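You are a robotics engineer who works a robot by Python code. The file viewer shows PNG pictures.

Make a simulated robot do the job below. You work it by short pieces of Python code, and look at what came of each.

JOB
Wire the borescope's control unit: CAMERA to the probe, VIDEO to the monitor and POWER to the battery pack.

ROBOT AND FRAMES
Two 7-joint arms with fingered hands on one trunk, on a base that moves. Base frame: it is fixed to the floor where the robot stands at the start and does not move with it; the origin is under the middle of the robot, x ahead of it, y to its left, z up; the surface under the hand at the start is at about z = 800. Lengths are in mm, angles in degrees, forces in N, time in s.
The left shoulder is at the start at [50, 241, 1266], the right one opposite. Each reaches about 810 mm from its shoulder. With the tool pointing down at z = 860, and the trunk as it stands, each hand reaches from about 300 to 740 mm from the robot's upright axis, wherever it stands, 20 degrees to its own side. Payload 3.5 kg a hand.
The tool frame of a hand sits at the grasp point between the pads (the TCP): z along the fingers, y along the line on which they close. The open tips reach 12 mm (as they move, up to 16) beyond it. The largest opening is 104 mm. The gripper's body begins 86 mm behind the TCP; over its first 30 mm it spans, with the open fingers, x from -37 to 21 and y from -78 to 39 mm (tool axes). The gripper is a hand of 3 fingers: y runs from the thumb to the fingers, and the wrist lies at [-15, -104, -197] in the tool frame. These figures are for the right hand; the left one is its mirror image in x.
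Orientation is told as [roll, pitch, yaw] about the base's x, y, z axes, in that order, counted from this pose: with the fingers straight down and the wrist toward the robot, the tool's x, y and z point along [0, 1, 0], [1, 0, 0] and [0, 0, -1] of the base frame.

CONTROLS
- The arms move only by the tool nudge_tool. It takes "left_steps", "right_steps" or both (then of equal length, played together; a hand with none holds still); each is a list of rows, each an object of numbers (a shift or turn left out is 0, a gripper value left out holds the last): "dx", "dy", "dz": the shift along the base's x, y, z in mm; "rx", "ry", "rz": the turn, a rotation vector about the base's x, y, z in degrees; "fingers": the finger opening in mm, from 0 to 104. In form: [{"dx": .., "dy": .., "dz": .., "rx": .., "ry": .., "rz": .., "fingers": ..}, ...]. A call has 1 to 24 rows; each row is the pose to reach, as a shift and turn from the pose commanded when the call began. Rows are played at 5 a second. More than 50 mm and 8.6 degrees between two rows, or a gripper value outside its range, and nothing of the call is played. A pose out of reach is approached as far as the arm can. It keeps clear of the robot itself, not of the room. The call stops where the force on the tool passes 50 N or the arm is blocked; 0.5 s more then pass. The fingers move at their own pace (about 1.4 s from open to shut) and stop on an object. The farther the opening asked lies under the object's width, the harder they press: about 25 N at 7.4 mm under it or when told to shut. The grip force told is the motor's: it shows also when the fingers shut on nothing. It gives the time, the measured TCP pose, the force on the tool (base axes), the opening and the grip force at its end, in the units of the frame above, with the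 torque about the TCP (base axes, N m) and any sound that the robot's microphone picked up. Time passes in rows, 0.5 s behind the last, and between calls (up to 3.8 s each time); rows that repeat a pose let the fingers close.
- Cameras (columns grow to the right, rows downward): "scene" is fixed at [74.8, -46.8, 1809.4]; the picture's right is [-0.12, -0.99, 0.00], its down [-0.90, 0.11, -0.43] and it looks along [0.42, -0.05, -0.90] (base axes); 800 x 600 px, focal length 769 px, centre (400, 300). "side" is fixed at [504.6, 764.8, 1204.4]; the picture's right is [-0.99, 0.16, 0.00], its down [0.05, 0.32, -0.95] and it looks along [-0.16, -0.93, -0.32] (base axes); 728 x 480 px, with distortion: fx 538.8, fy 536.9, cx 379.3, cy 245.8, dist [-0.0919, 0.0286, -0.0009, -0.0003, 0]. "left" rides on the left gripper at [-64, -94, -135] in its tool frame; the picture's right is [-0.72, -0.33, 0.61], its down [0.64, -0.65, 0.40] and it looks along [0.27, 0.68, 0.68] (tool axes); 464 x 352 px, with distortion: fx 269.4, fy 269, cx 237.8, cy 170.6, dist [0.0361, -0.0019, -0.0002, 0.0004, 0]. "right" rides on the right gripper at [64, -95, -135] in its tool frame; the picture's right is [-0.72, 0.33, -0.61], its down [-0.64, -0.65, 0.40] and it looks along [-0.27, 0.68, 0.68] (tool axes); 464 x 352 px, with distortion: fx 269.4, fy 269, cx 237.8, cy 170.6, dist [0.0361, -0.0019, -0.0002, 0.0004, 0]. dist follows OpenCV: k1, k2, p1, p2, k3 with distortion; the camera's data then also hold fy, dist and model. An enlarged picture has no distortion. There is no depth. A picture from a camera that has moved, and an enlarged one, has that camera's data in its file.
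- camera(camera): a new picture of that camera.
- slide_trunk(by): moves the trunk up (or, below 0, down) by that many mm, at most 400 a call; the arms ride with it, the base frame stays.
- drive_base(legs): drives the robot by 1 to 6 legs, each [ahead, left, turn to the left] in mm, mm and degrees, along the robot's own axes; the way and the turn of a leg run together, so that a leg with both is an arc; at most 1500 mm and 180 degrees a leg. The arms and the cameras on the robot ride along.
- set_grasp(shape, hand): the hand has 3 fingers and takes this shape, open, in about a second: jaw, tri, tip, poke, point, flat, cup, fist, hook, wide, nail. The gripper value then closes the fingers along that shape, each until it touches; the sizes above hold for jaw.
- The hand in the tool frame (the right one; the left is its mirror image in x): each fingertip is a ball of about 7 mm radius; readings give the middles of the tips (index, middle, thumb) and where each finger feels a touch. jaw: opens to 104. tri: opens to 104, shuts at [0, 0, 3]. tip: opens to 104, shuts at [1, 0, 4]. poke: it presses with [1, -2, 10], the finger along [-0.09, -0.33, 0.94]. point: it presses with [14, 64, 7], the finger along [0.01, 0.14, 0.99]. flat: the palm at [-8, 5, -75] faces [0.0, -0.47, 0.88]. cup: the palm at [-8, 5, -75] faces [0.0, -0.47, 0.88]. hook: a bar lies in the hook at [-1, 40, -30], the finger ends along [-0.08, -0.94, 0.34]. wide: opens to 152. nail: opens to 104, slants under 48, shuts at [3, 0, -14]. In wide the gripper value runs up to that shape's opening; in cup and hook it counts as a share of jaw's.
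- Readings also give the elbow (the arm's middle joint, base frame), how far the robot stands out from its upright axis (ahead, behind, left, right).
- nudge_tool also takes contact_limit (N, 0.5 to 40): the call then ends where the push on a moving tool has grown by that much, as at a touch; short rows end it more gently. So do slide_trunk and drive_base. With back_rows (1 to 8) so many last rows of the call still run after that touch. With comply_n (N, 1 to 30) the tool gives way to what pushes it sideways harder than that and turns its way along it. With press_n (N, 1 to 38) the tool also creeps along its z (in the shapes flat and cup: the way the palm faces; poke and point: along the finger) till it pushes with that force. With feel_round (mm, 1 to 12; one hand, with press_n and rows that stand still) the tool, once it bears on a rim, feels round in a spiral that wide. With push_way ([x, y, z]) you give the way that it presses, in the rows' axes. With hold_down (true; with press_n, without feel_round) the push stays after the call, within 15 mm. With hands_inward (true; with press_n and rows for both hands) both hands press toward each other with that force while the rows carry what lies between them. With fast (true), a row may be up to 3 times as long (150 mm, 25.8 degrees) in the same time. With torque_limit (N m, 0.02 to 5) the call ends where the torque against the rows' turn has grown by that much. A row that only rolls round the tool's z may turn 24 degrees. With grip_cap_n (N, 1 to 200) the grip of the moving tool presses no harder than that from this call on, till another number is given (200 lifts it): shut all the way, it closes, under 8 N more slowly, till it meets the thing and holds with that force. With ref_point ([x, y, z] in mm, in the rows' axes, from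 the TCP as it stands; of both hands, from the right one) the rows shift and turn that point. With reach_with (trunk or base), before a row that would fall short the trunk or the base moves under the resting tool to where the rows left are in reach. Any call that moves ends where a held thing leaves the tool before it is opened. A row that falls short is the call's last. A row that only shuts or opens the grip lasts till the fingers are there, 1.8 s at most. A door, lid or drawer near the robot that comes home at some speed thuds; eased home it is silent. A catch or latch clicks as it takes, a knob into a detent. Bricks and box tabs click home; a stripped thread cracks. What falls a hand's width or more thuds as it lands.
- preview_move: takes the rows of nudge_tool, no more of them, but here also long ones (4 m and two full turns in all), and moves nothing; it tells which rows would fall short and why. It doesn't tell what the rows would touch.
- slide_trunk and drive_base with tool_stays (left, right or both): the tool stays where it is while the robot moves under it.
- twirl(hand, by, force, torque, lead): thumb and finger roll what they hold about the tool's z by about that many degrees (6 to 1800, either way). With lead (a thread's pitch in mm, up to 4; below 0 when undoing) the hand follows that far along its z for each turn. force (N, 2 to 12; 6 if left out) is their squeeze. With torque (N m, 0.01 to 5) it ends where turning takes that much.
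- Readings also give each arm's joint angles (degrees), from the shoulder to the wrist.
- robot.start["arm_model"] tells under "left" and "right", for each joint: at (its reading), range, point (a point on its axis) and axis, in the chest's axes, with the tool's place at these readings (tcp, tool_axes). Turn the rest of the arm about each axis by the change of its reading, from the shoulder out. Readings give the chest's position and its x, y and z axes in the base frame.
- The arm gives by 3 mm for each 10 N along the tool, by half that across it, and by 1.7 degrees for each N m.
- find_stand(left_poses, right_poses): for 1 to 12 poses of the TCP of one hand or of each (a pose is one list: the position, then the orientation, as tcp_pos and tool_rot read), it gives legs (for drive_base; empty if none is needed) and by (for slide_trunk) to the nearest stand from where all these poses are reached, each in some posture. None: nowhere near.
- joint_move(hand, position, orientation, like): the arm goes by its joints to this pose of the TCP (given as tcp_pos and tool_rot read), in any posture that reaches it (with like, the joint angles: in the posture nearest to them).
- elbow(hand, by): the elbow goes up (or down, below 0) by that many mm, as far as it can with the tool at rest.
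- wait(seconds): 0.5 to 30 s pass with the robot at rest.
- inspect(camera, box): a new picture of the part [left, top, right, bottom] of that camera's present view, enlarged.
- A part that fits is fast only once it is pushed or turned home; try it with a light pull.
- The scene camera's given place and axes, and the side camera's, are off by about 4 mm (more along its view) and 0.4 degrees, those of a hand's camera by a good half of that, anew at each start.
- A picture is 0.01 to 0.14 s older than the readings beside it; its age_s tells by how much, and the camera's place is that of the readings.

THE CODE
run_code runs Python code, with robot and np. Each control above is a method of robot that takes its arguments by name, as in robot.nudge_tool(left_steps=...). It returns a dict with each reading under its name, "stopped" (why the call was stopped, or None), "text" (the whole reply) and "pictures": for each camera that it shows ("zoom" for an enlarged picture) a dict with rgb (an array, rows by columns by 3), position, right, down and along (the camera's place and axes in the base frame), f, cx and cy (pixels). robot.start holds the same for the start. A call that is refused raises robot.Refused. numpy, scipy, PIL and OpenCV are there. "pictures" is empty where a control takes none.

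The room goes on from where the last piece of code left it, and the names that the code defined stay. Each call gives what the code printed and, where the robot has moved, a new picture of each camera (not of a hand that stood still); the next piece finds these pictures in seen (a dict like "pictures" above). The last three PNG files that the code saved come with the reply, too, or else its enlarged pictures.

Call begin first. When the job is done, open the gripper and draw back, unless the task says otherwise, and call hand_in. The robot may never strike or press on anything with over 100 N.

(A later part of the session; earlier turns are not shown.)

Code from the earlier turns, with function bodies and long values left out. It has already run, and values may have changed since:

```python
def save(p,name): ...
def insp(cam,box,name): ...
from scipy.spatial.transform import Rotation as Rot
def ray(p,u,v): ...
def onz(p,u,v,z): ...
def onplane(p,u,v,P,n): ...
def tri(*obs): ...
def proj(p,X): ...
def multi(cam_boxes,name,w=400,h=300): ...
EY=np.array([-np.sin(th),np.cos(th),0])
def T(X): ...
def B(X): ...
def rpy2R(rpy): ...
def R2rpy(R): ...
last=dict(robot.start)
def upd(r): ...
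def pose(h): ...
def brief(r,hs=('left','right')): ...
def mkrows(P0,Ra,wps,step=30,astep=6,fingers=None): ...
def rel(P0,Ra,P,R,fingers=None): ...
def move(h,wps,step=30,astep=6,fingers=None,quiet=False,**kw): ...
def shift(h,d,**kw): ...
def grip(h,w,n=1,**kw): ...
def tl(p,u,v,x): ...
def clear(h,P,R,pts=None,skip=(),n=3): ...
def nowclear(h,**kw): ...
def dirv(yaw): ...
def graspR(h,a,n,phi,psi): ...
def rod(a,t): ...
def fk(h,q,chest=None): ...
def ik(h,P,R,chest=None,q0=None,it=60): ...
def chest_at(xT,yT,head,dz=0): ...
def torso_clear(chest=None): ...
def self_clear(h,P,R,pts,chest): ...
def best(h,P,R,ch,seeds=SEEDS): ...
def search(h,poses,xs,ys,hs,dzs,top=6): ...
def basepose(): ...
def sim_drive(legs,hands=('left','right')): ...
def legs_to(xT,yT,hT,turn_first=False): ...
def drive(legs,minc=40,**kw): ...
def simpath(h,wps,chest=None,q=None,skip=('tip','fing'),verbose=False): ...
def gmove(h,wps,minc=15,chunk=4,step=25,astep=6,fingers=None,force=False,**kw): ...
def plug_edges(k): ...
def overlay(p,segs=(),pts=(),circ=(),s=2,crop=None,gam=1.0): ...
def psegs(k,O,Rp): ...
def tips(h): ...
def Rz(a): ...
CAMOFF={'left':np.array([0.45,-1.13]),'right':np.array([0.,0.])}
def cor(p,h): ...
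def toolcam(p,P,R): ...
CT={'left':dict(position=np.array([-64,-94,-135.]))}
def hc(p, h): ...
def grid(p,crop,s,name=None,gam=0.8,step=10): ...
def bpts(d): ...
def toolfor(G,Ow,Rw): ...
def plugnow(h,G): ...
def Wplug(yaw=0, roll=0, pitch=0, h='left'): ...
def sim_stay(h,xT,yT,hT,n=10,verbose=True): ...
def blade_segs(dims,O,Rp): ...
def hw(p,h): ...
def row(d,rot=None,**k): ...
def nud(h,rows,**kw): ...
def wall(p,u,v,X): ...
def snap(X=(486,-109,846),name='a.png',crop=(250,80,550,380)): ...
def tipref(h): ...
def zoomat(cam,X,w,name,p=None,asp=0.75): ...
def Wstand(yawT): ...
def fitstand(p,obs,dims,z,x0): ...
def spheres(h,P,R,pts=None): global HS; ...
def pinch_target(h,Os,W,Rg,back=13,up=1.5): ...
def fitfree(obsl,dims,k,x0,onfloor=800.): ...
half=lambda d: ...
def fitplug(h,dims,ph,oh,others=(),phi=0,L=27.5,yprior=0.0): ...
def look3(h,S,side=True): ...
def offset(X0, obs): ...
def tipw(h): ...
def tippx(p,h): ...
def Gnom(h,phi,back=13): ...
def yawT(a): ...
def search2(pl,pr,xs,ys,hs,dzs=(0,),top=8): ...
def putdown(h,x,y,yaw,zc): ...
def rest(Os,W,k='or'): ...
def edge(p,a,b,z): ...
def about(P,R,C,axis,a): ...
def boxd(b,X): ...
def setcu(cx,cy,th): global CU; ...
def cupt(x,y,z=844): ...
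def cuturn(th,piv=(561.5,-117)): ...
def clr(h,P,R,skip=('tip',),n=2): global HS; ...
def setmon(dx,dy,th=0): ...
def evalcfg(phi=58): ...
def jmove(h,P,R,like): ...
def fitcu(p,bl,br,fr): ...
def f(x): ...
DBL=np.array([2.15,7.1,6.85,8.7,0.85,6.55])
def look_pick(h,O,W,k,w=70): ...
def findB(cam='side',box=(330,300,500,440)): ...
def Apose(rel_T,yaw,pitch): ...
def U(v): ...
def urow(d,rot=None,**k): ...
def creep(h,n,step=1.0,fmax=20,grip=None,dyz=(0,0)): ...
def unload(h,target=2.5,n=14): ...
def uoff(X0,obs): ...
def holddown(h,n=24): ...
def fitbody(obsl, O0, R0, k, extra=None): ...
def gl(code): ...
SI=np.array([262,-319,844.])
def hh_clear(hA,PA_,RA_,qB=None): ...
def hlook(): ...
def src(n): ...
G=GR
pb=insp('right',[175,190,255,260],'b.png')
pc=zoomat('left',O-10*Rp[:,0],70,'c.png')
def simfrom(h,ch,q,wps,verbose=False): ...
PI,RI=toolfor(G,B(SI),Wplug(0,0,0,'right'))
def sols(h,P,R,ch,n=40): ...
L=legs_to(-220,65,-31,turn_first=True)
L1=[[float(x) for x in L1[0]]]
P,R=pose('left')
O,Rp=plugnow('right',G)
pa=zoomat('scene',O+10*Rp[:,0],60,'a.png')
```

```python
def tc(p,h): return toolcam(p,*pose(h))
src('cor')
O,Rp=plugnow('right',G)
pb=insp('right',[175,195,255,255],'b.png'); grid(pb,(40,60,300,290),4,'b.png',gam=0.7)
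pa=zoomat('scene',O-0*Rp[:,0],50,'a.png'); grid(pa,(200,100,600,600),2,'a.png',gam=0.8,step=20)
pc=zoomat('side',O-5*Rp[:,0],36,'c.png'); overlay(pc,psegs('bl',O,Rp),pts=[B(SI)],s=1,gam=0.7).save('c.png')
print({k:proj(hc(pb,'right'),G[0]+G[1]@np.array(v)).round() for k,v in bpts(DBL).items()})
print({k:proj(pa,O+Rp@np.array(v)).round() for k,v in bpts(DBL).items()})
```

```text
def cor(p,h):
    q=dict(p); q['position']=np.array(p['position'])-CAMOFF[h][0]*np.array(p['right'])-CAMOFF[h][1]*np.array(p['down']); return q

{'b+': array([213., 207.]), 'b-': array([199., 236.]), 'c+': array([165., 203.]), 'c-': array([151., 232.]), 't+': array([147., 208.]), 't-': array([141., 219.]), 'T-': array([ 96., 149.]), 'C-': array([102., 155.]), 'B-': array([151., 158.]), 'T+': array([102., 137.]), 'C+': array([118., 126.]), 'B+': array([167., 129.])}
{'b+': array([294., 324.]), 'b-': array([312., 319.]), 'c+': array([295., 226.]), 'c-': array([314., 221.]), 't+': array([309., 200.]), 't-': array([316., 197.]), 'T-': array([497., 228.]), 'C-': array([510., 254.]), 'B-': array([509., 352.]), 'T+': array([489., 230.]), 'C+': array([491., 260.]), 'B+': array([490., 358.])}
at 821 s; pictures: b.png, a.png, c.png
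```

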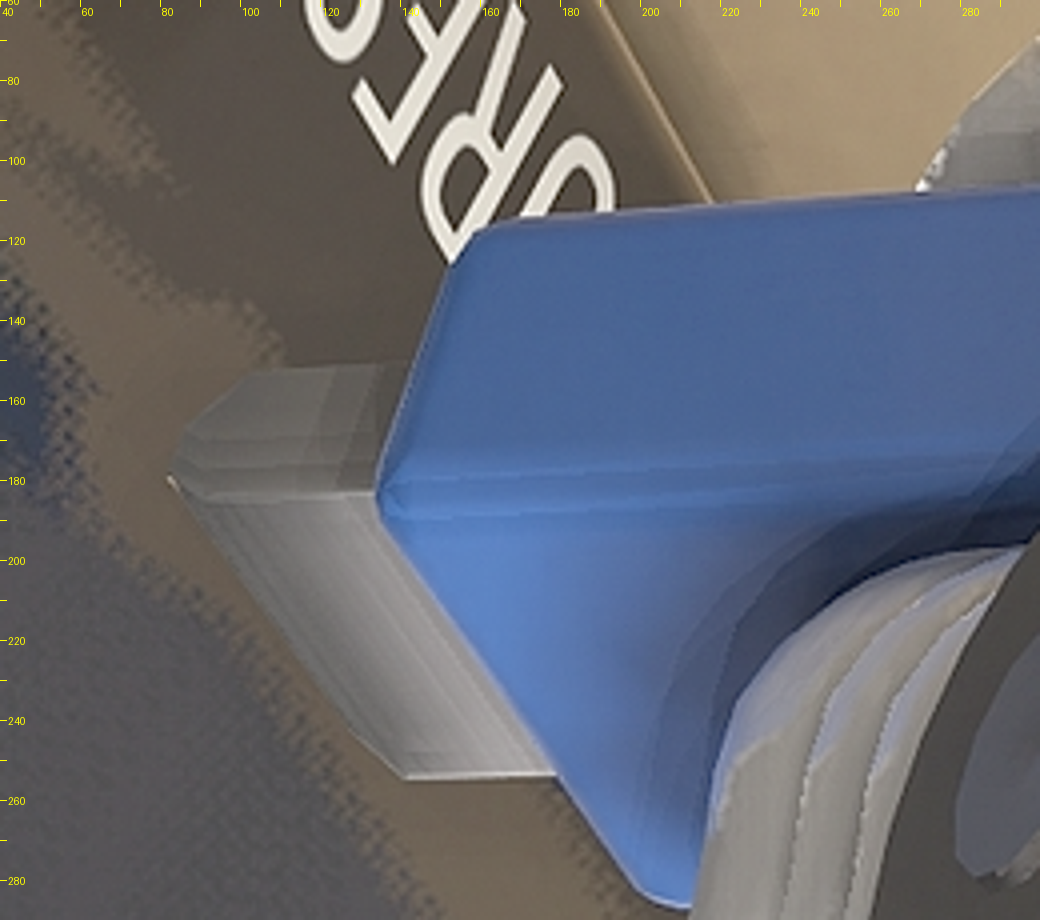

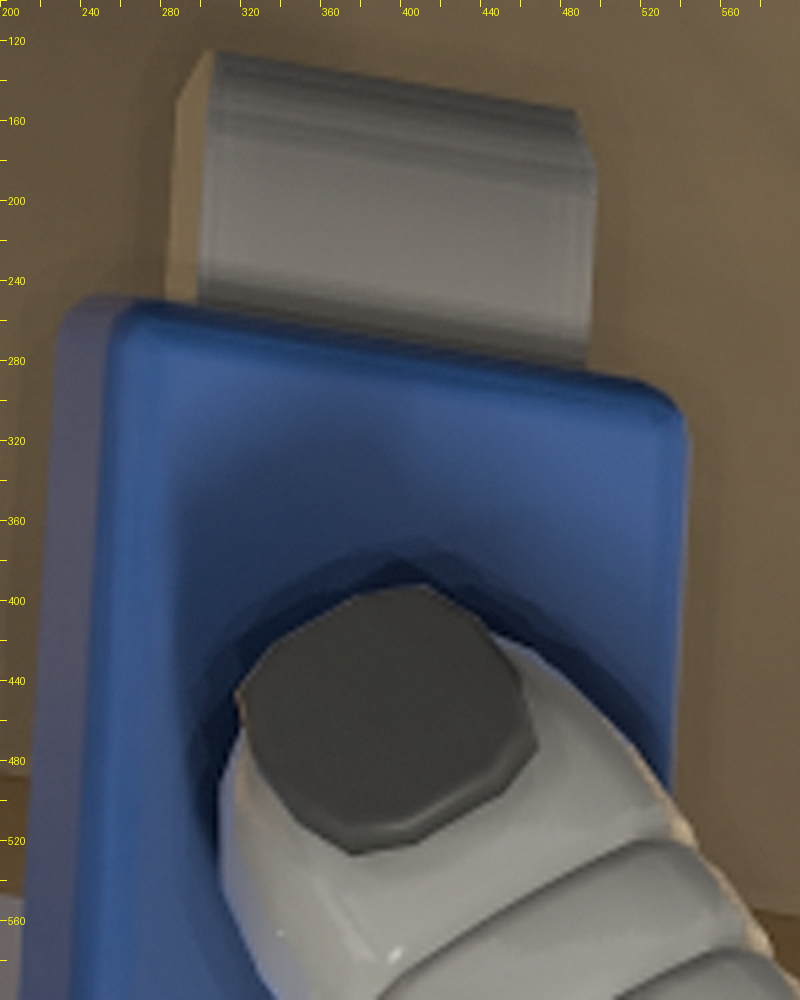

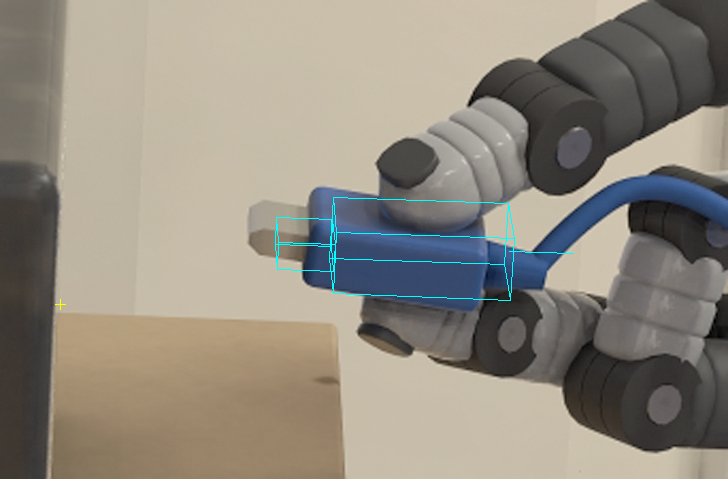

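```python
Pn,Rn=pose('right')
oh={'T-':(82,179),'T+':(86,167),'C-':(91,186),'C+':(102,153),'c-':(141,254),'t-':(127,243)}
osn={'t-':(307,126),'T-':(487,155),'C-':(498,184),'c+':(288,151),'c-':(304,150)}
Gf=fitplug('right',DBL,hc(pb,'right'),oh,[(toolcam(pa,Pn,Rn),osn)],phi=60,yprior=-0.7)
O,Rp=plugnow('right',Gf); print(T(O),T(Rp[:,0])*100,T(Rp[:,1])*100)
overlay(hc(pb,'right'),psegs('bl',*Gf),s=2,gam=0.7).save('b.png')
def shifted(p,dx,dy):
    q=dict(p); q['cx']=p['cx']+dx; q['cy']=p['cy']+dy; return q
d=np.array((307,126))-proj(pa,O+Rp@np.array(bpts(DBL)['t-']))
overlay(shifted(pa,*d),psegs('bl',O,Rp),s=1,gam=0.7).save('a.png')
d=np.array((262,229))-proj(pc,O+Rp@np.array(bpts(DBL)['c-']))
overlay(shifted(pc,*d),psegs('bl',O,Rp),s=3,crop=(220,160,570,340),gam=0.7).save('c.png')
```

```text
O [ 7.3 -2.  19.2] shifts [-0.1 -4. ] res 1.6 a [ 50.7 -10.2  85.6] n [10.5 99.3  5.6] phi 59.3 pinch in plug [-17.3   0.3  -1.7]
[ 220.8 -318.3  857.1] [99.5 -1.  10.2] [ 10.2  -6.  -99.3]
at 821 s; pictures: b.png, a.png, c.png
```

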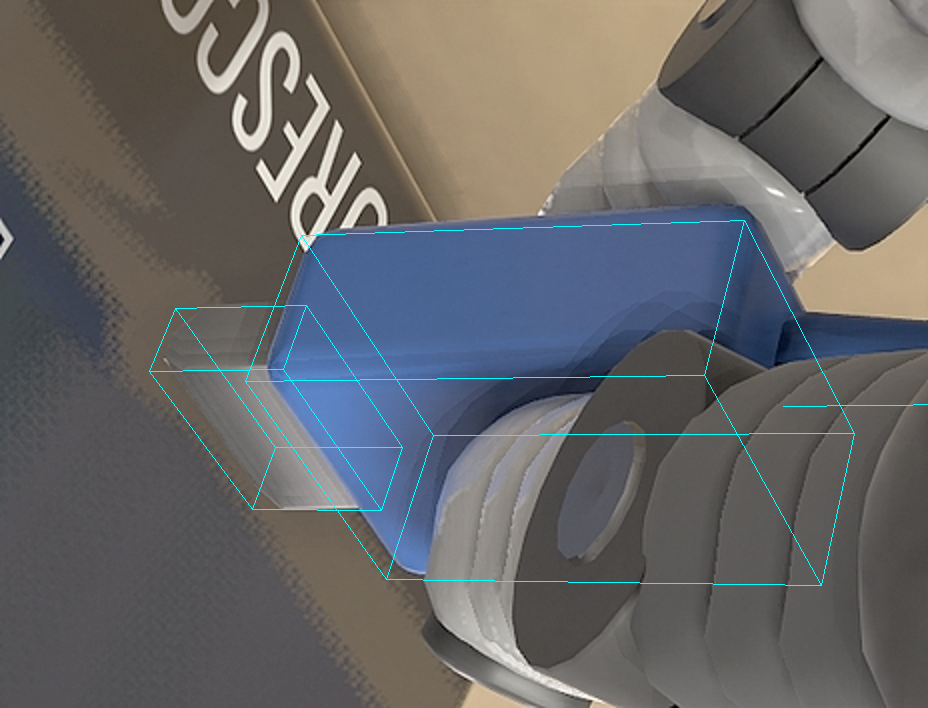

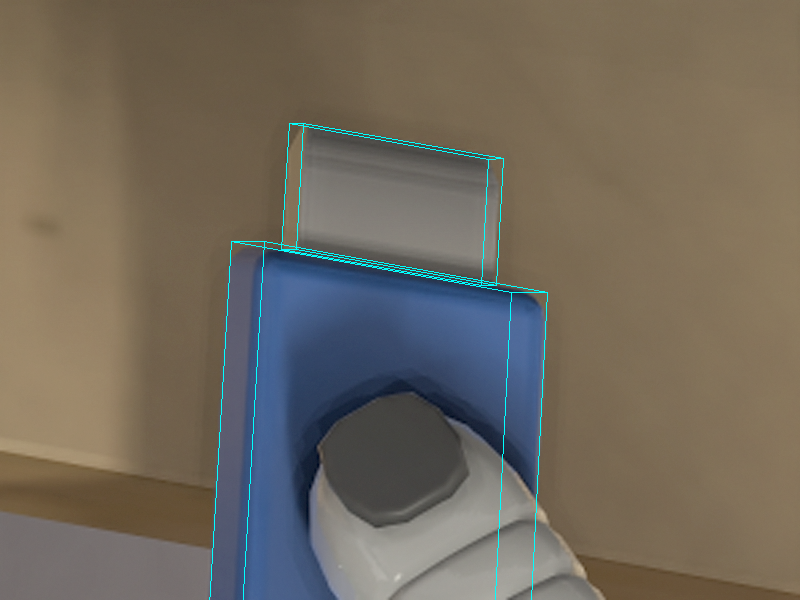

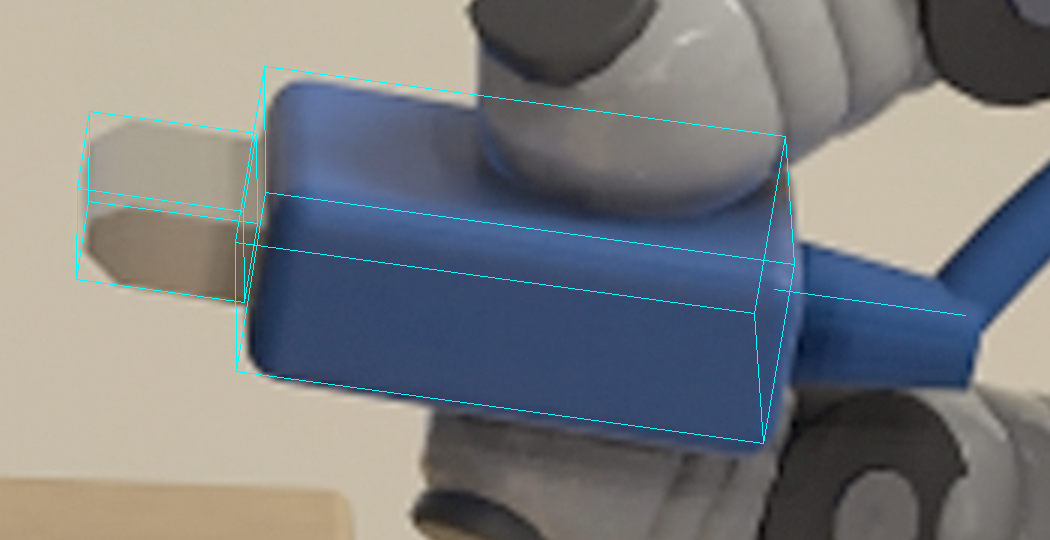

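```python
G=GR=Gf; TH=0
r=gmove('right',[toolfor(G,B([242,-319,845]),Wplug(0,0,0,'right'))],minc=20,step=8,astep=3)
p1,p2,p3=look3('right',SI)
print(proj(hw(p2,'right'),B(SI)),tippx(p2,'right'))
```

```text
sim (('hand/table', 66), ('fing/table', 19), np.float64(0.0), array([ 52,  32, -73,  61, 115, -35, 114]))
t=822 stopped=None
 right T=[ 223.2 -323.2  845.2] rpy=[-59.6  83.1 134.2] F(T)=[0.  0.5 1. ] M=[np.float64(-0.03), np.float64(-0.02), np.float64(-0.02)] w=0.1 g=14.0 q=[ 52  32 -74  61 114 -35 116]
 clear [('fing/table', 18), ('tip/mon', 28), ('tip/table', 31)] elbow [-191.8 -387.8 1086.1]
O [ 243.6 -319.8  845.3] a [100.   -0.8  -0.3] n [  -0.3   -0.4 -100. ]
[211.8 246.1] [266.1 249. ]
at 822 s; pictures: scene, right, side, a.png, b.png, c.png
```

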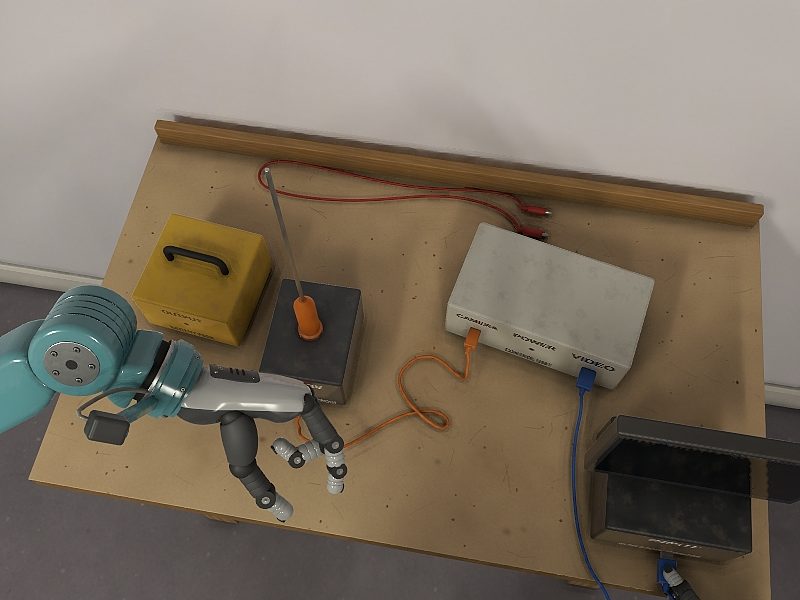

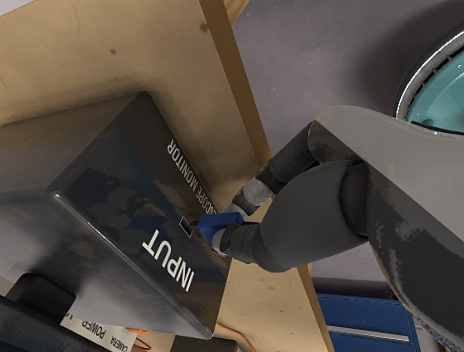

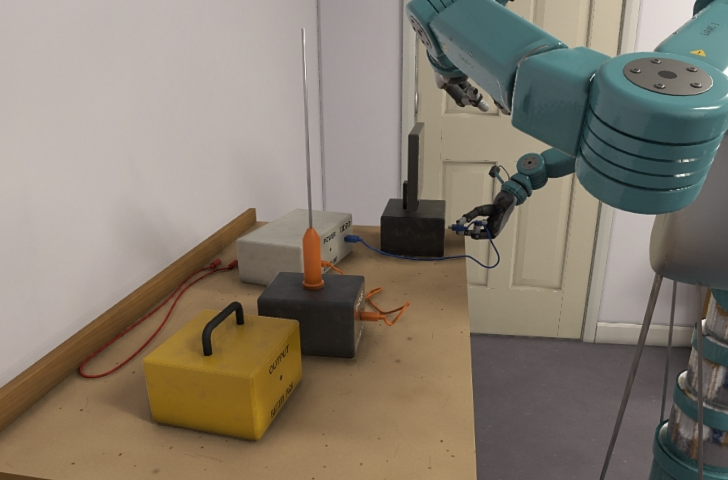

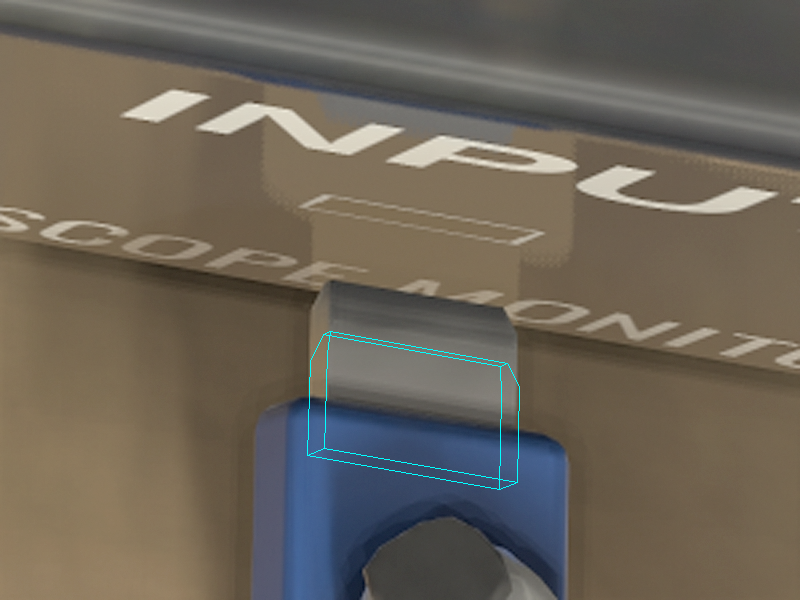

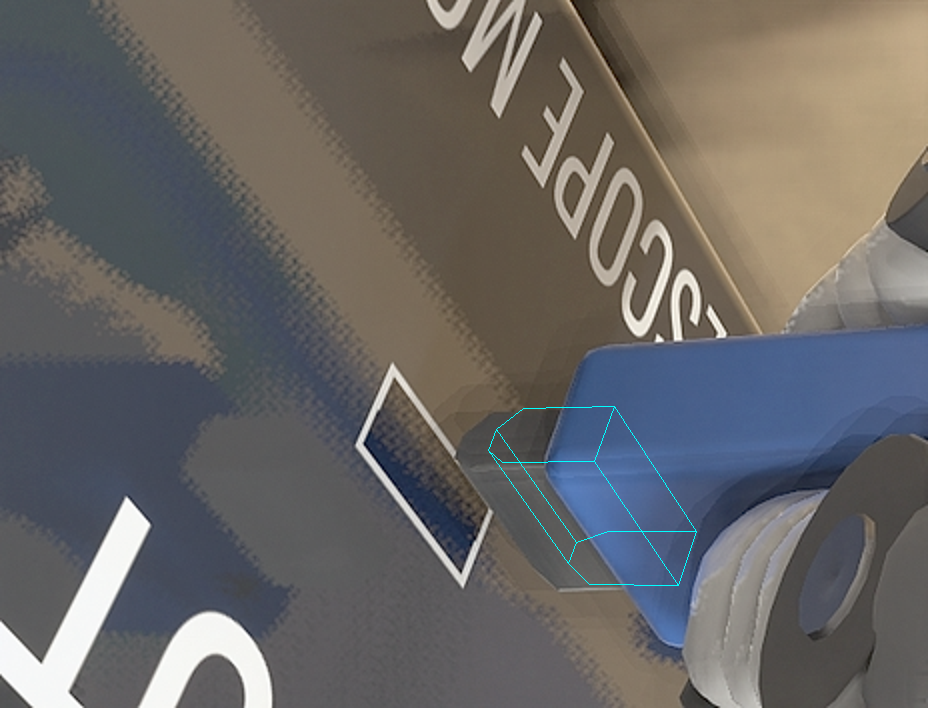

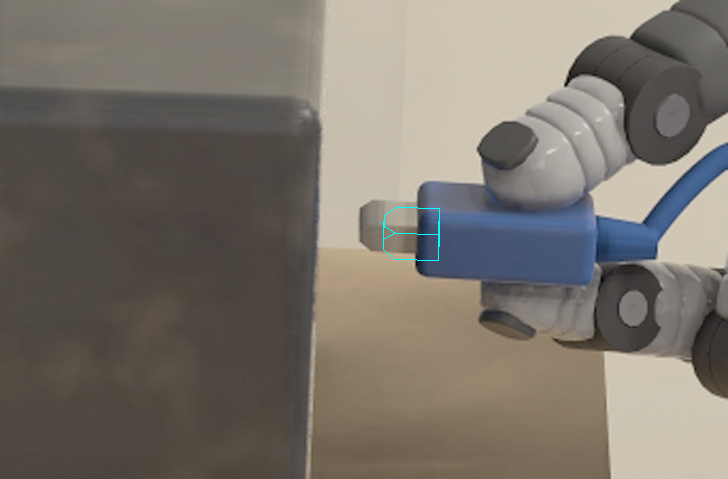

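```python
print(last['right_fingertips'],last['right_touch'])
p2=insp('right',[172,205,222,245],'b.png'); grid(p2,(0,0,464,354),2,'b.png',gam=0.55)
print({k:proj(hc(p2,'right'),G[0]+G[1]@np.array(v)).round() for k,v in bpts(DBL).items()})
```

```text
[[1.0, 8.3, 5.3], [-8.7, -3.3, -57.9], [-0.7, -11.1, 3.6]] [[1.1, 4.8, 4.9], None, [-0.9, -6.6, 4.0]]
{'b+': array([374., 243.]), 'b-': array([358., 290.]), 'c+': array([297., 243.]), 'c-': array([281., 290.]), 't+': array([269., 253.]), 't-': array([262., 271.]), 'T-': array([192., 173.]), 'C-': array([204., 182.]), 'B-': array([285., 182.]), 'T+': array([199., 154.]), 'C+': array([223., 135.]), 'B+': array([302., 134.])}
at 822 s; pictures: b.png
```

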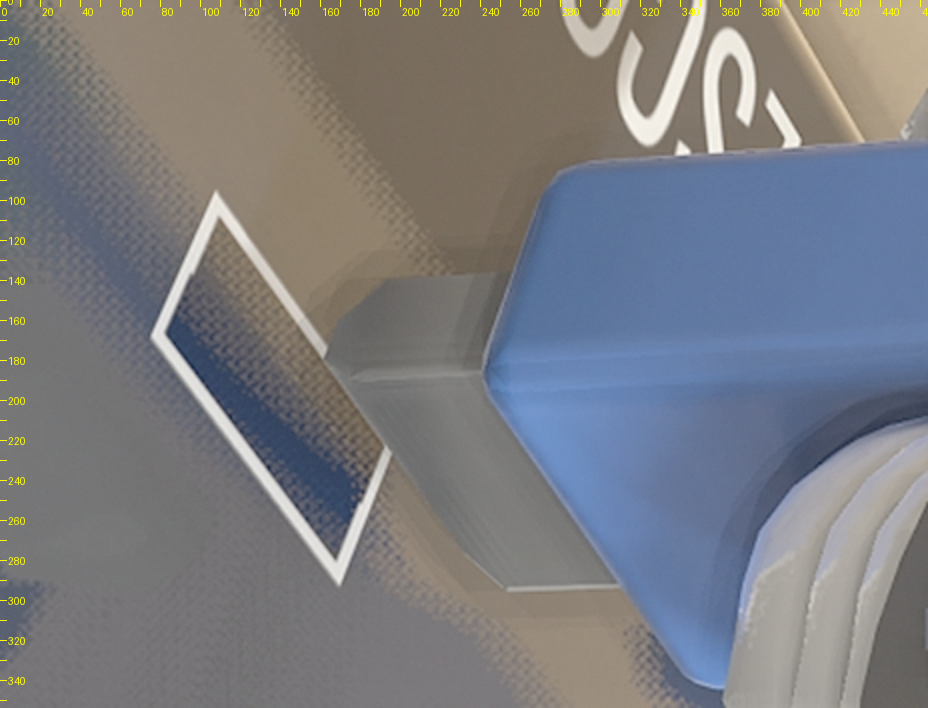

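```python
upd(robot.wait(seconds=0.5))
p1,p2,p3=look3('right',SI)
print(tippx(p2,'right'),last['right_mean force'])
```

```text
O [ 244.  -319.8  845.3] a [100.   -0.8  -0.4] n [  -0.4   -0.5 -100. ]
[266.1 248.6] [-0.59, -0.07, 0.0]
at 822 s; pictures: scene, side, a.png, b.png, c.png
```

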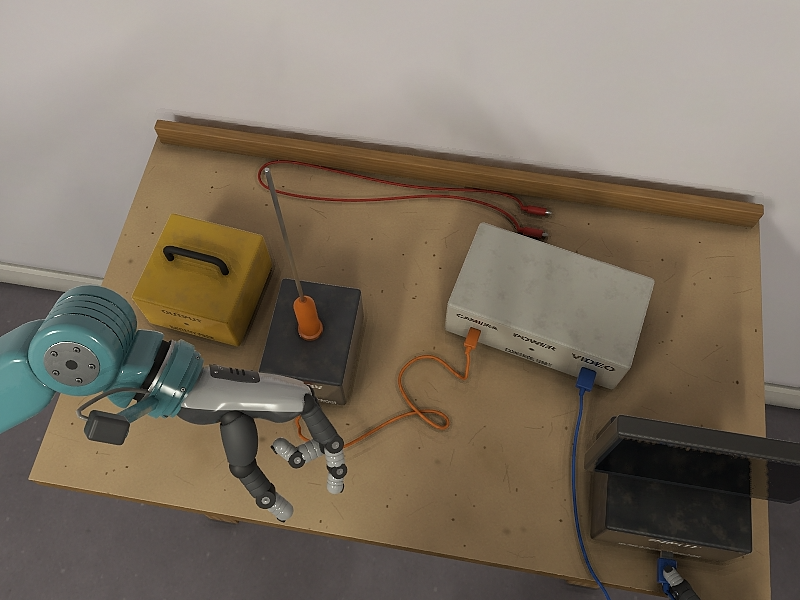

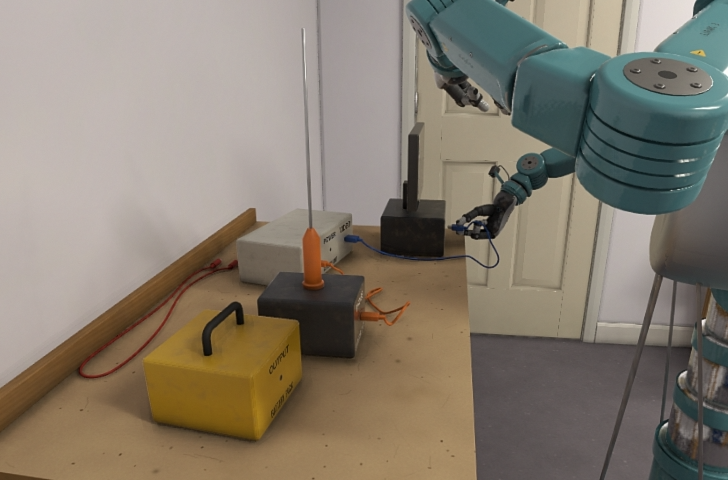

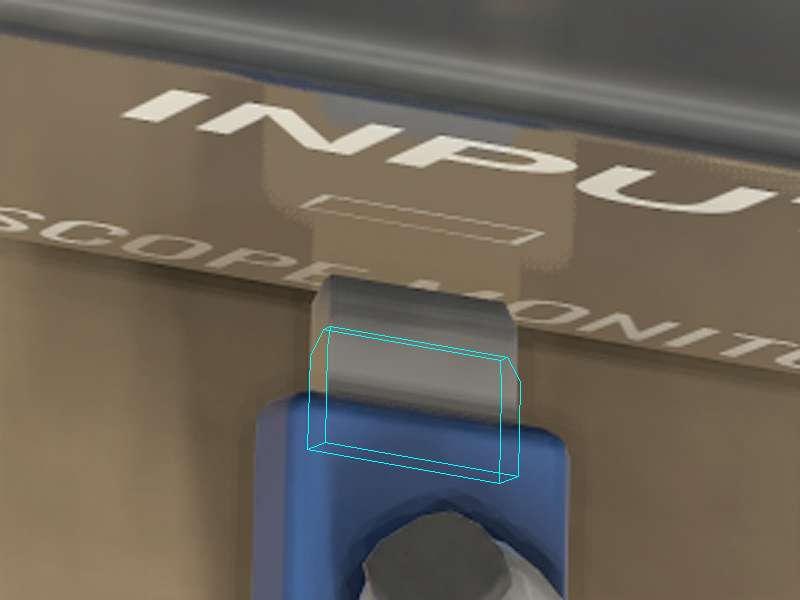

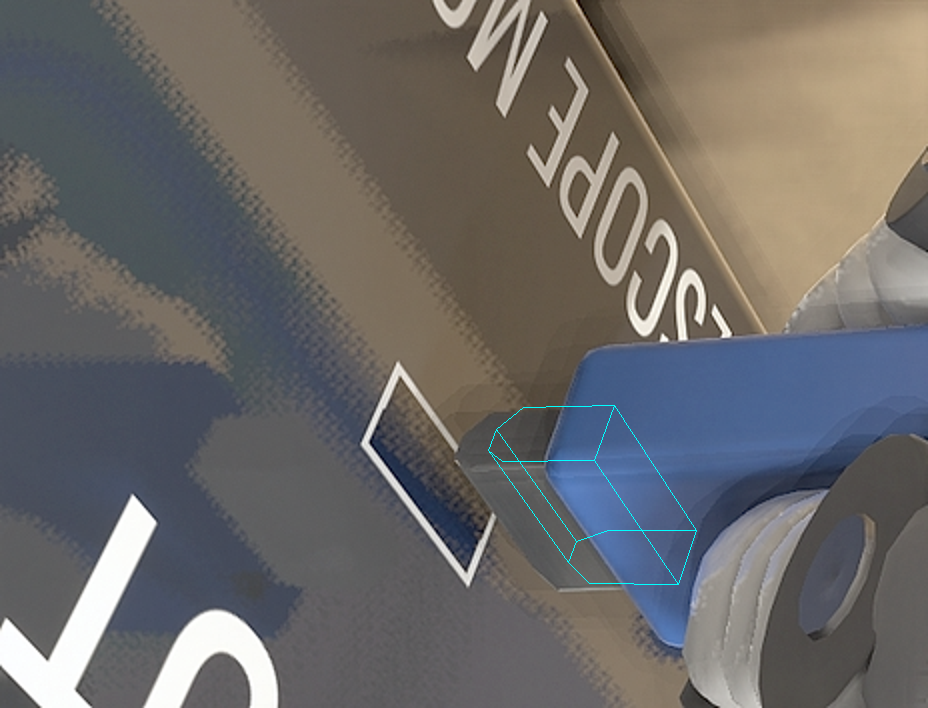

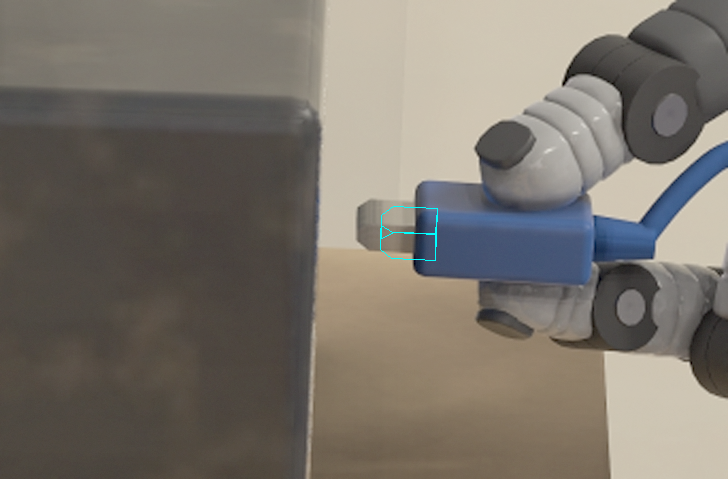

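```python
pz=insp('right',[172,205,222,245],'b.png'); Pn,Rn=pose('right')
oh={'T-':(162,179),'T+':(168,160),'C-':(175,189),'C+':(193,139),'c-':(254,295),'t-':(232,274)}
osn={'t-':(331,276),'T-':(506,302),'C-':(517,327),'c+':(312,303)}
Gf=fitplug('right',DBL,hc(pz,'right'),oh,[(toolcam(p1,Pn,Rn),osn)],phi=60,yprior=-0.7)
O,Rp=plugnow('right',Gf); print(T(O),T(Rp[:,0])*100,T(Rp[:,1])*100)
G=GR=Gf
overlay(hc(pz,'right'),blade_segs(DBL,*Gf),s=2,gam=0.6).save('b.png')
d=uoff(tipw('right'),[(p1,(416,290.5),(421.75,219.75)),(hw(p2,'right'),tippx(p2,'right'),(216.75,237))])
print(T(tipw('right'))+d)
```

```text
O [ 8.8 -3.  20.4] shifts [-1.3 -2.3] res 2.0 a [ 50.7 -12.5  85.3] n [12.8 98.9  6.9] phi 59.3 pinch in plug [-19.2   0.7  -1.1]
[ 245.9 -320.5  846.1] [100.   -1.    1.9] [   1.9   -1.7 -100. ]
offset [ 5.5 -0.9 -1.9] res 0.04
in socket axes [ 5.5 -0.9 -1.9]
[ 260.2 -321.5  844.4]
at 822 s; pictures: b.png
```

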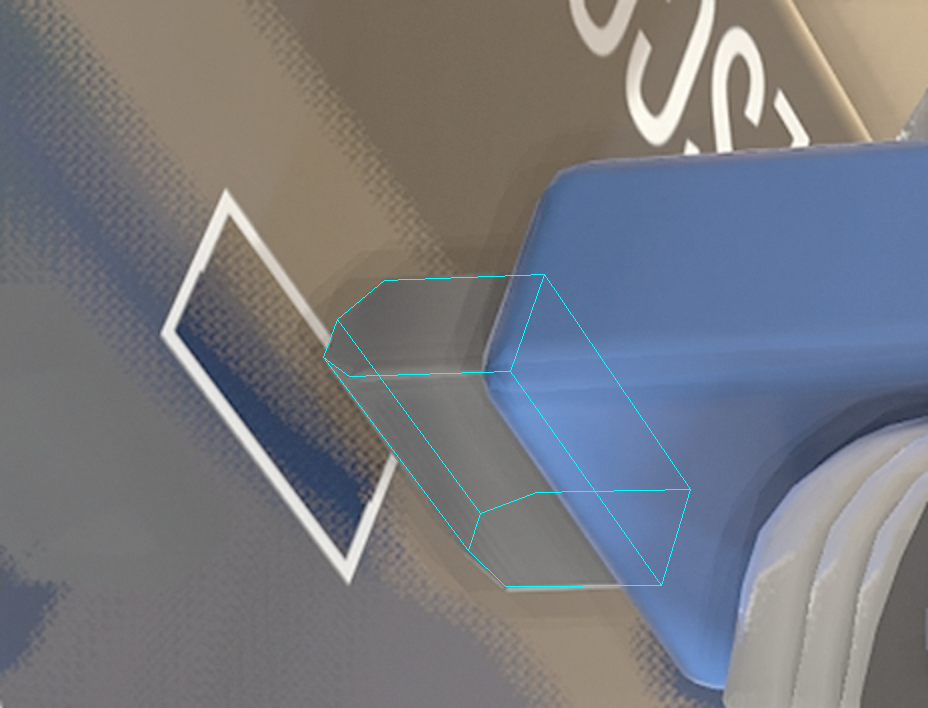

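```python
P,R=pose('right'); tw=tipw('right')
P2,R2=about(P,R,tw,EY,1.2); P2=P2+B([2.5,-0.9,-1.9])
r=upd(robot.nudge_tool(right_steps=[rel(P,R,P+(P2-P)*0.5,Rot.from_rotvec(EY*0.6,degrees=True).as_matrix()@R,None)]+[rel(P,R,P2,R2,None)]*4))
upd(robot.wait(seconds=0.5))
print(T(tipw('right')))
p1,p2,p3=look3('right',SI)
print(tippx(p2,'right'),last['right_mean force'])
```

```text
[ 258.3 -320.7  843.7]
O [ 249.5 -320.6  843.7] a [100.   -1.   -0.4] n [  -0.4   -2.1 -100. ]
[240.1 255.1] [-0.05, 0.49, -0.16]
at 824 s; pictures: scene, right, side, a.png, b.png, c.png
```

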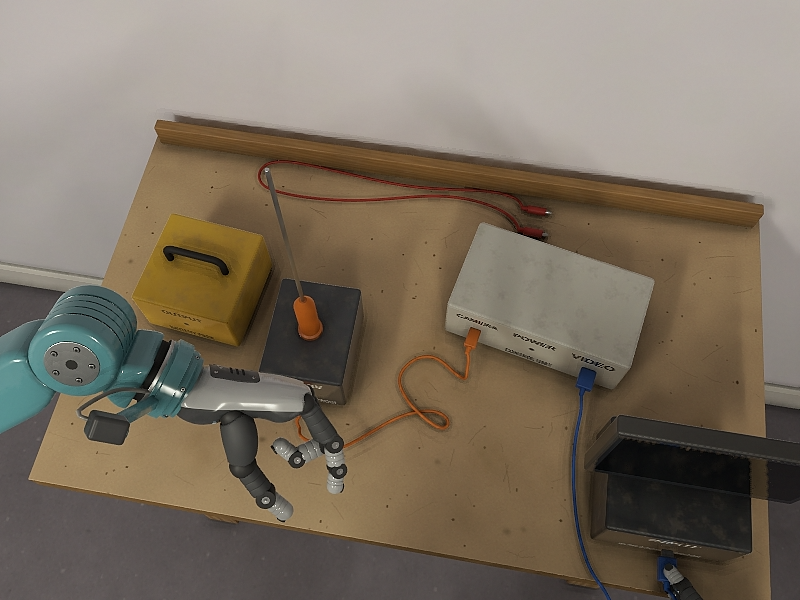

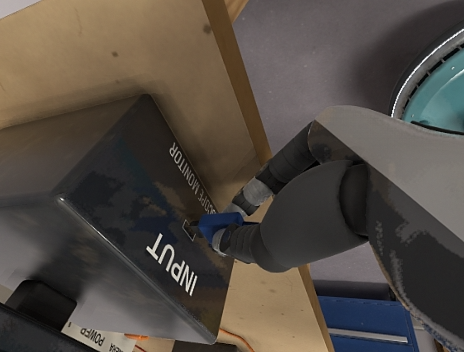

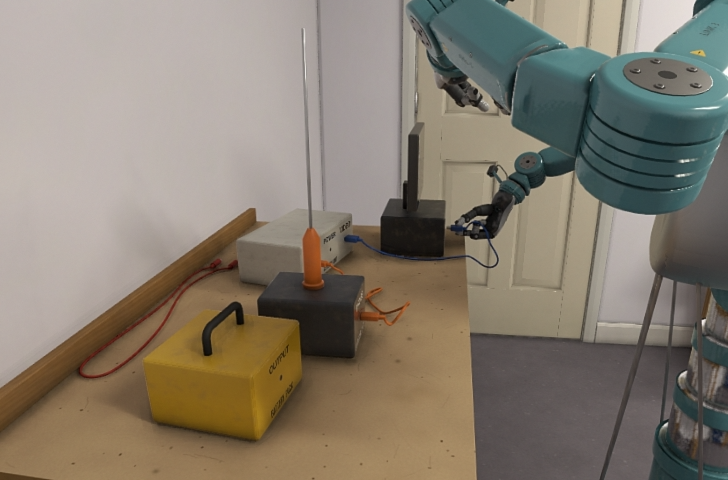

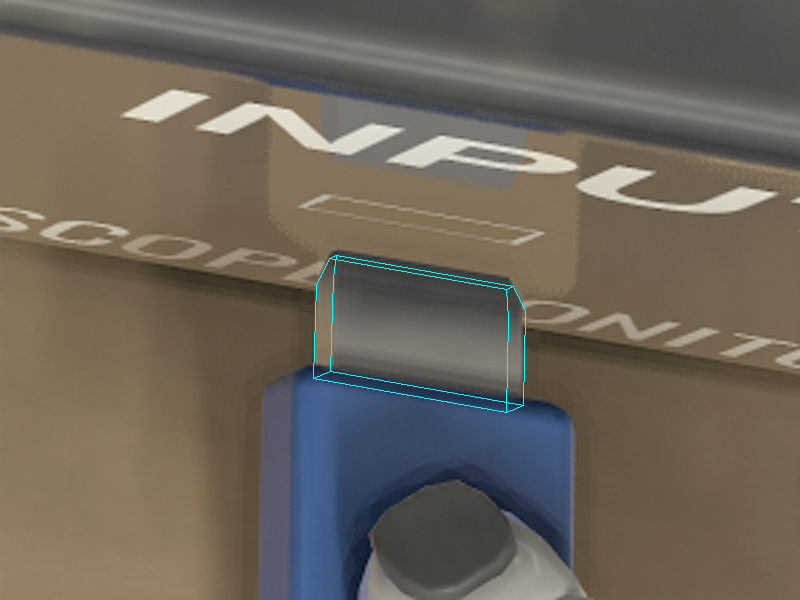

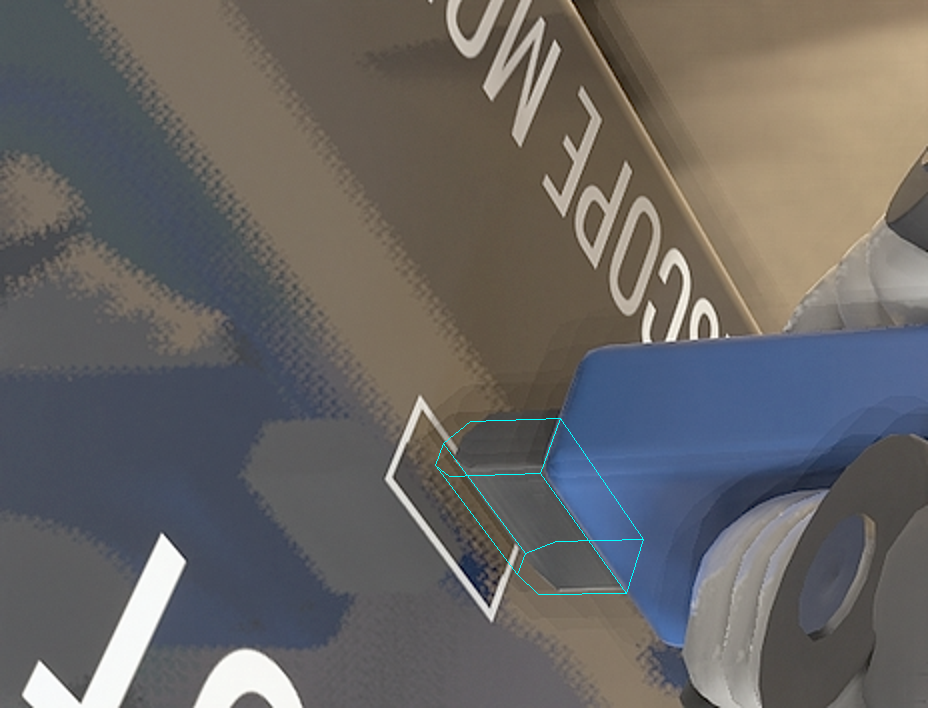

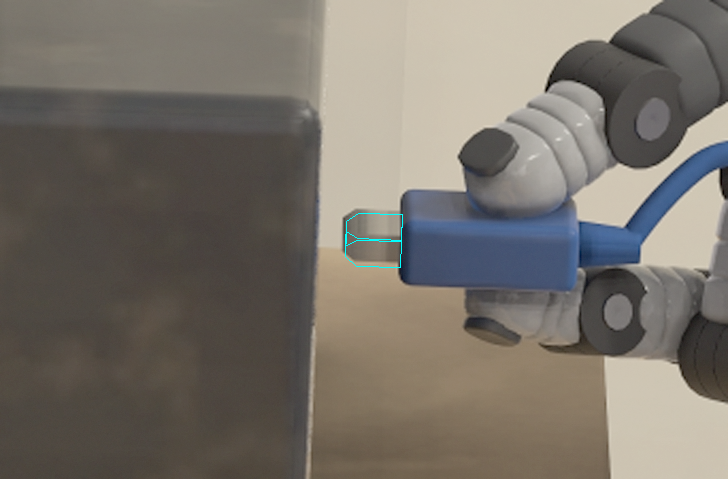

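```python
print(CT, CAMOFF)
q=toolcam(p2,*pose('right')); print({k:q[k] for k in ('position','right','down','along','f','cx','cy')})
q=toolcam(pz,Pn,Rn); print({k:q[k] for k in ('position','right','down','along','f','cx','cy')})
```

```text
{'left': {'position': array([ -64.,  -94., -135.]), 'right': array([-0.7, -0.3,  0.6]), 'down': array([ 0.6, -0.7,  0.4]), 'along': array([0.3, 0.7, 0.7]), 'f': 269.4, 'cx': 237.8, 'cy': 170.6, 'fy': 269.0, 'dist': array([ 0., -0., -0.,  0.,  0.]), 'model': 'radial', 'age_s': 0.027, 'rgb': array([[[255, 255, 255],
        [255, 255, 255],
        [255, 255, 255],
        ...,
        [198, 179, 169],
        [198, 179, 168],
        [197, 179, 168]],

       [[254, 255, 255],
        [255, 254, 255],
        [255, 255, 255],
        ...,
        [197, 177, 167],
        [198, 179, 168],
        [197, 178, 167]],

       [[254, 254, 254],
        [255, 255, 255],
        [254, 254, 254],
        ...,
        [197, 177, 166],
        [196, 176, 164],
        [196, 176, 165]],

       ...,

       [[ 71,  73,  66],
        [ 57,  64,  58],
        [ 49,  58,  54],
        ...,
        [122,  95,  69],
        [123,  96,  70],
        [122,  95,  70]],

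       [[ 69,  71,  63],
        [ 55,  62,  55],
        [ 48,  58,  53],
        ...,
        [123,  96,  70],
        [124,  97,  71],
        [122,  96,  69]],

       [[ 68,  70,  62],
        [ 56,  63,  55],
        [ 51,  61,  54],
        ...,
        [124,  97,  71],
        [124,  97,  70],
        [124,  96,  70]]], shape=(352, 464, 3), dtype=uint8)}, 'right': {'position': array([  64.,  -95., -135.]), 'right': array([-0.7,  0.3, -0.6]), 'down': array([-0.6, -0.7,  0.4]), 'along': array([-0.3,  0.7,  0.7]), 'f': 269.4, 'cx': 237.8, 'cy': 170.6, 'fy': 269.0, 'dist': array([ 0., -0., -0.,  0.,  0.]), 'model': 'radial', 'age_s': 0.022, 'rgb': array([[[ 38,  56,  57],
        [ 40,  58,  60],
        [ 41,  60,  62],
        ...,
        [201, 195, 194],
        [202, 196, 194],
        [202, 195, 194]],

       [[ 39,  57,  58],
        [ 39,  57,  59],
        [ 38,  58,  59],
        ...,
        [202, 196, 196],
        [201, 196, 196],
        [201, 195, 196]],

       [[ 38,  58,  58],
        [ 38,  57,  57],
        [ 38,  57,  58],
        ...,
        [201, 197, 196],
        [200, 195, 196],
        [202, 195, 198]],

       ...,

       [[126, 105,  77],
        [128, 106,  79],
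        [130, 107,  80],
        ...,
        [105, 101,  99],
        [ 98,  94,  93],
        [ 92,  86,  86]],

       [[127, 106,  78],
        [128, 106,  79],
        [128, 106,  79],
        ...,
        [117, 113, 111],
        [108, 104, 103],
        [102,  96,  96]],

       [[126, 105,  76],
        [126, 103,  76],
        [128, 105,  79],
        ...,
        [122, 118, 116],
        [120, 115, 113],
        [114, 109, 108]]], shape=(352, 464, 3), dtype=uint8)}} {'left': array([-0.4, -1.6]), 'right': array([2.2, 2. ])}
{'position': array([  63.9,  -94.8, -135.2]), 'right': array([-0.7,  0.3, -0.6]), 'down': array([-0.6, -0.7,  0.4]), 'along': array([-0.3,  0.7,  0.7]), 'f': 1366.5, 'cx': 473.7, 'cy': -47.7}
{'position': array([  63.8,  -94.5, -132.7]), 'right': array([-0.7,  0.3, -0.6]), 'down': array([-0.6, -0.7,  0.4]), 'along': array([-0.3,  0.7,  0.7]), 'f': 2392.1, 'cx': 593.7, 'cy': -305.6}
at 824 s; pictures: none, as the robot has not moved
```

```python
def tc(p,h):
    q=dict(p)
    for k in ('position','right','down','along'): q[k]=np.array(CT[h][k],float)
    return q
Pn,Rn=pose('right')
osn={'t-':(335,251),'T-':(510,278),'C-':(522,302),'c+':(316,279)}
Gf=fitplug('right',DBL,hc(pz,'right'),oh,[(toolcam(p1,Pn,Rn),osn)],phi=60,yprior=-0.7)
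G=GR=Gf; O,Rp=plugnow('right',G); print(T(O),T(Rp[:,0])*100,T(Rp[:,1])*100)
overlay(hc(p2,'right'),blade_segs(DBL,*Gf),s=2,gam=0.6).save('b.png')
d=uoff(tipw('right'),[(p1,(420,266),(421.75,219.75)),(hw(p2,'right'),tippx(p2,'right'),((420+492)/4,(397+621)/4))])
print(T(tipw('right'))+d)
```

```text
O [ 8.4 -3.3 19.4] shifts [-0.6 -1.7] res 1.9 a [ 50.4 -13.4  85.3] n [12.5 98.9  8.2] phi 59.4 pinch in plug [-18.3   0.9  -0.8]
[ 248.5 -320.8  844.1] [100.   -0.8   0.6] [   0.6   -1.3 -100. ]
offset [3.3 0.  0.3] res 0.03
in socket axes [3.3 0.  0.3]
[ 260.6 -320.9  844.5]
at 824 s; pictures: b.png
```

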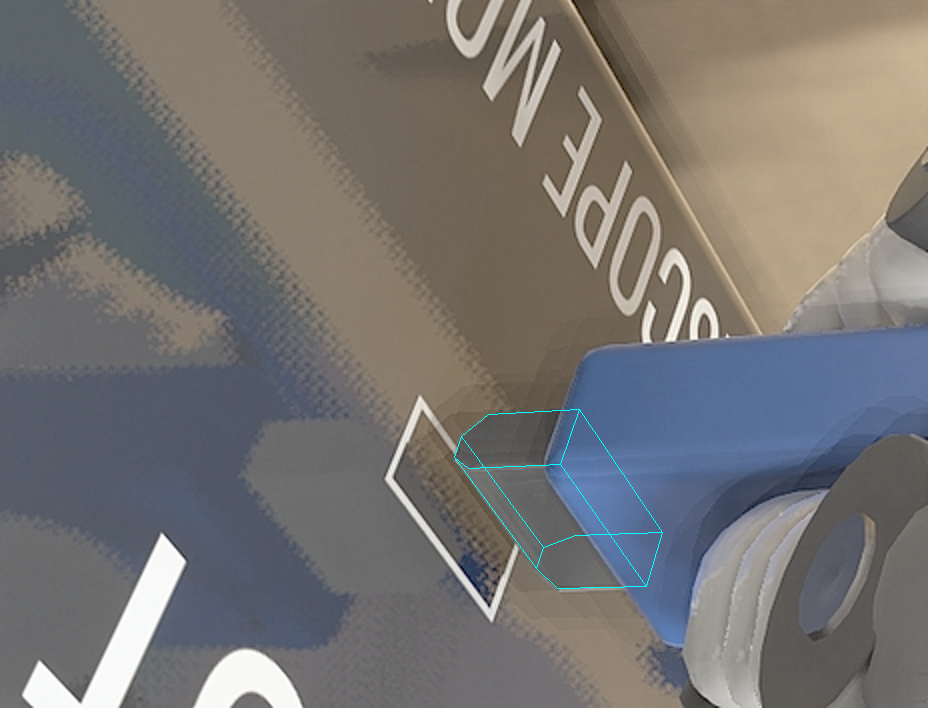

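```python
r=nud('right',[urow([0.8*i,0,0.3]) for i in range(1,15)],contact_limit=4)
upd(robot.wait(seconds=0.5)); print(T(tipw('right')),U(last['right_mean force']))
p1,p2,p3=look3('right',SI)
```

```text
t=827 stopped=stopped in row 13 (right hand): the force on the tool changed by as much as was asked; the commanded pose now lies on the row's line, as far along as the tool got
 right T=[ 233.8 -324.5  844.1] rpy=[-53.3  82.  140.5] F(T)=[-0.4 -0.1 -0.8] M=[np.float64(-0.03), np.float64(0.01), np.float64(-0.02)] w=0.1 g=14.1 q=[ 54  29 -74  57 113 -36 116]
   right_touch [[-0.1, 5.4, 5.0], None, [-0.8, -5.1, 4.4]]
[ 263.4 -320.2  845.5] [-1.4 -0.   0.4]
O [ 254.6 -320.2  845.5] a [100.   -0.8   0.7] n [   0.7   -1.4 -100. ]
at 828 s; pictures: scene, right, side, a.png, b.png, c.png
```

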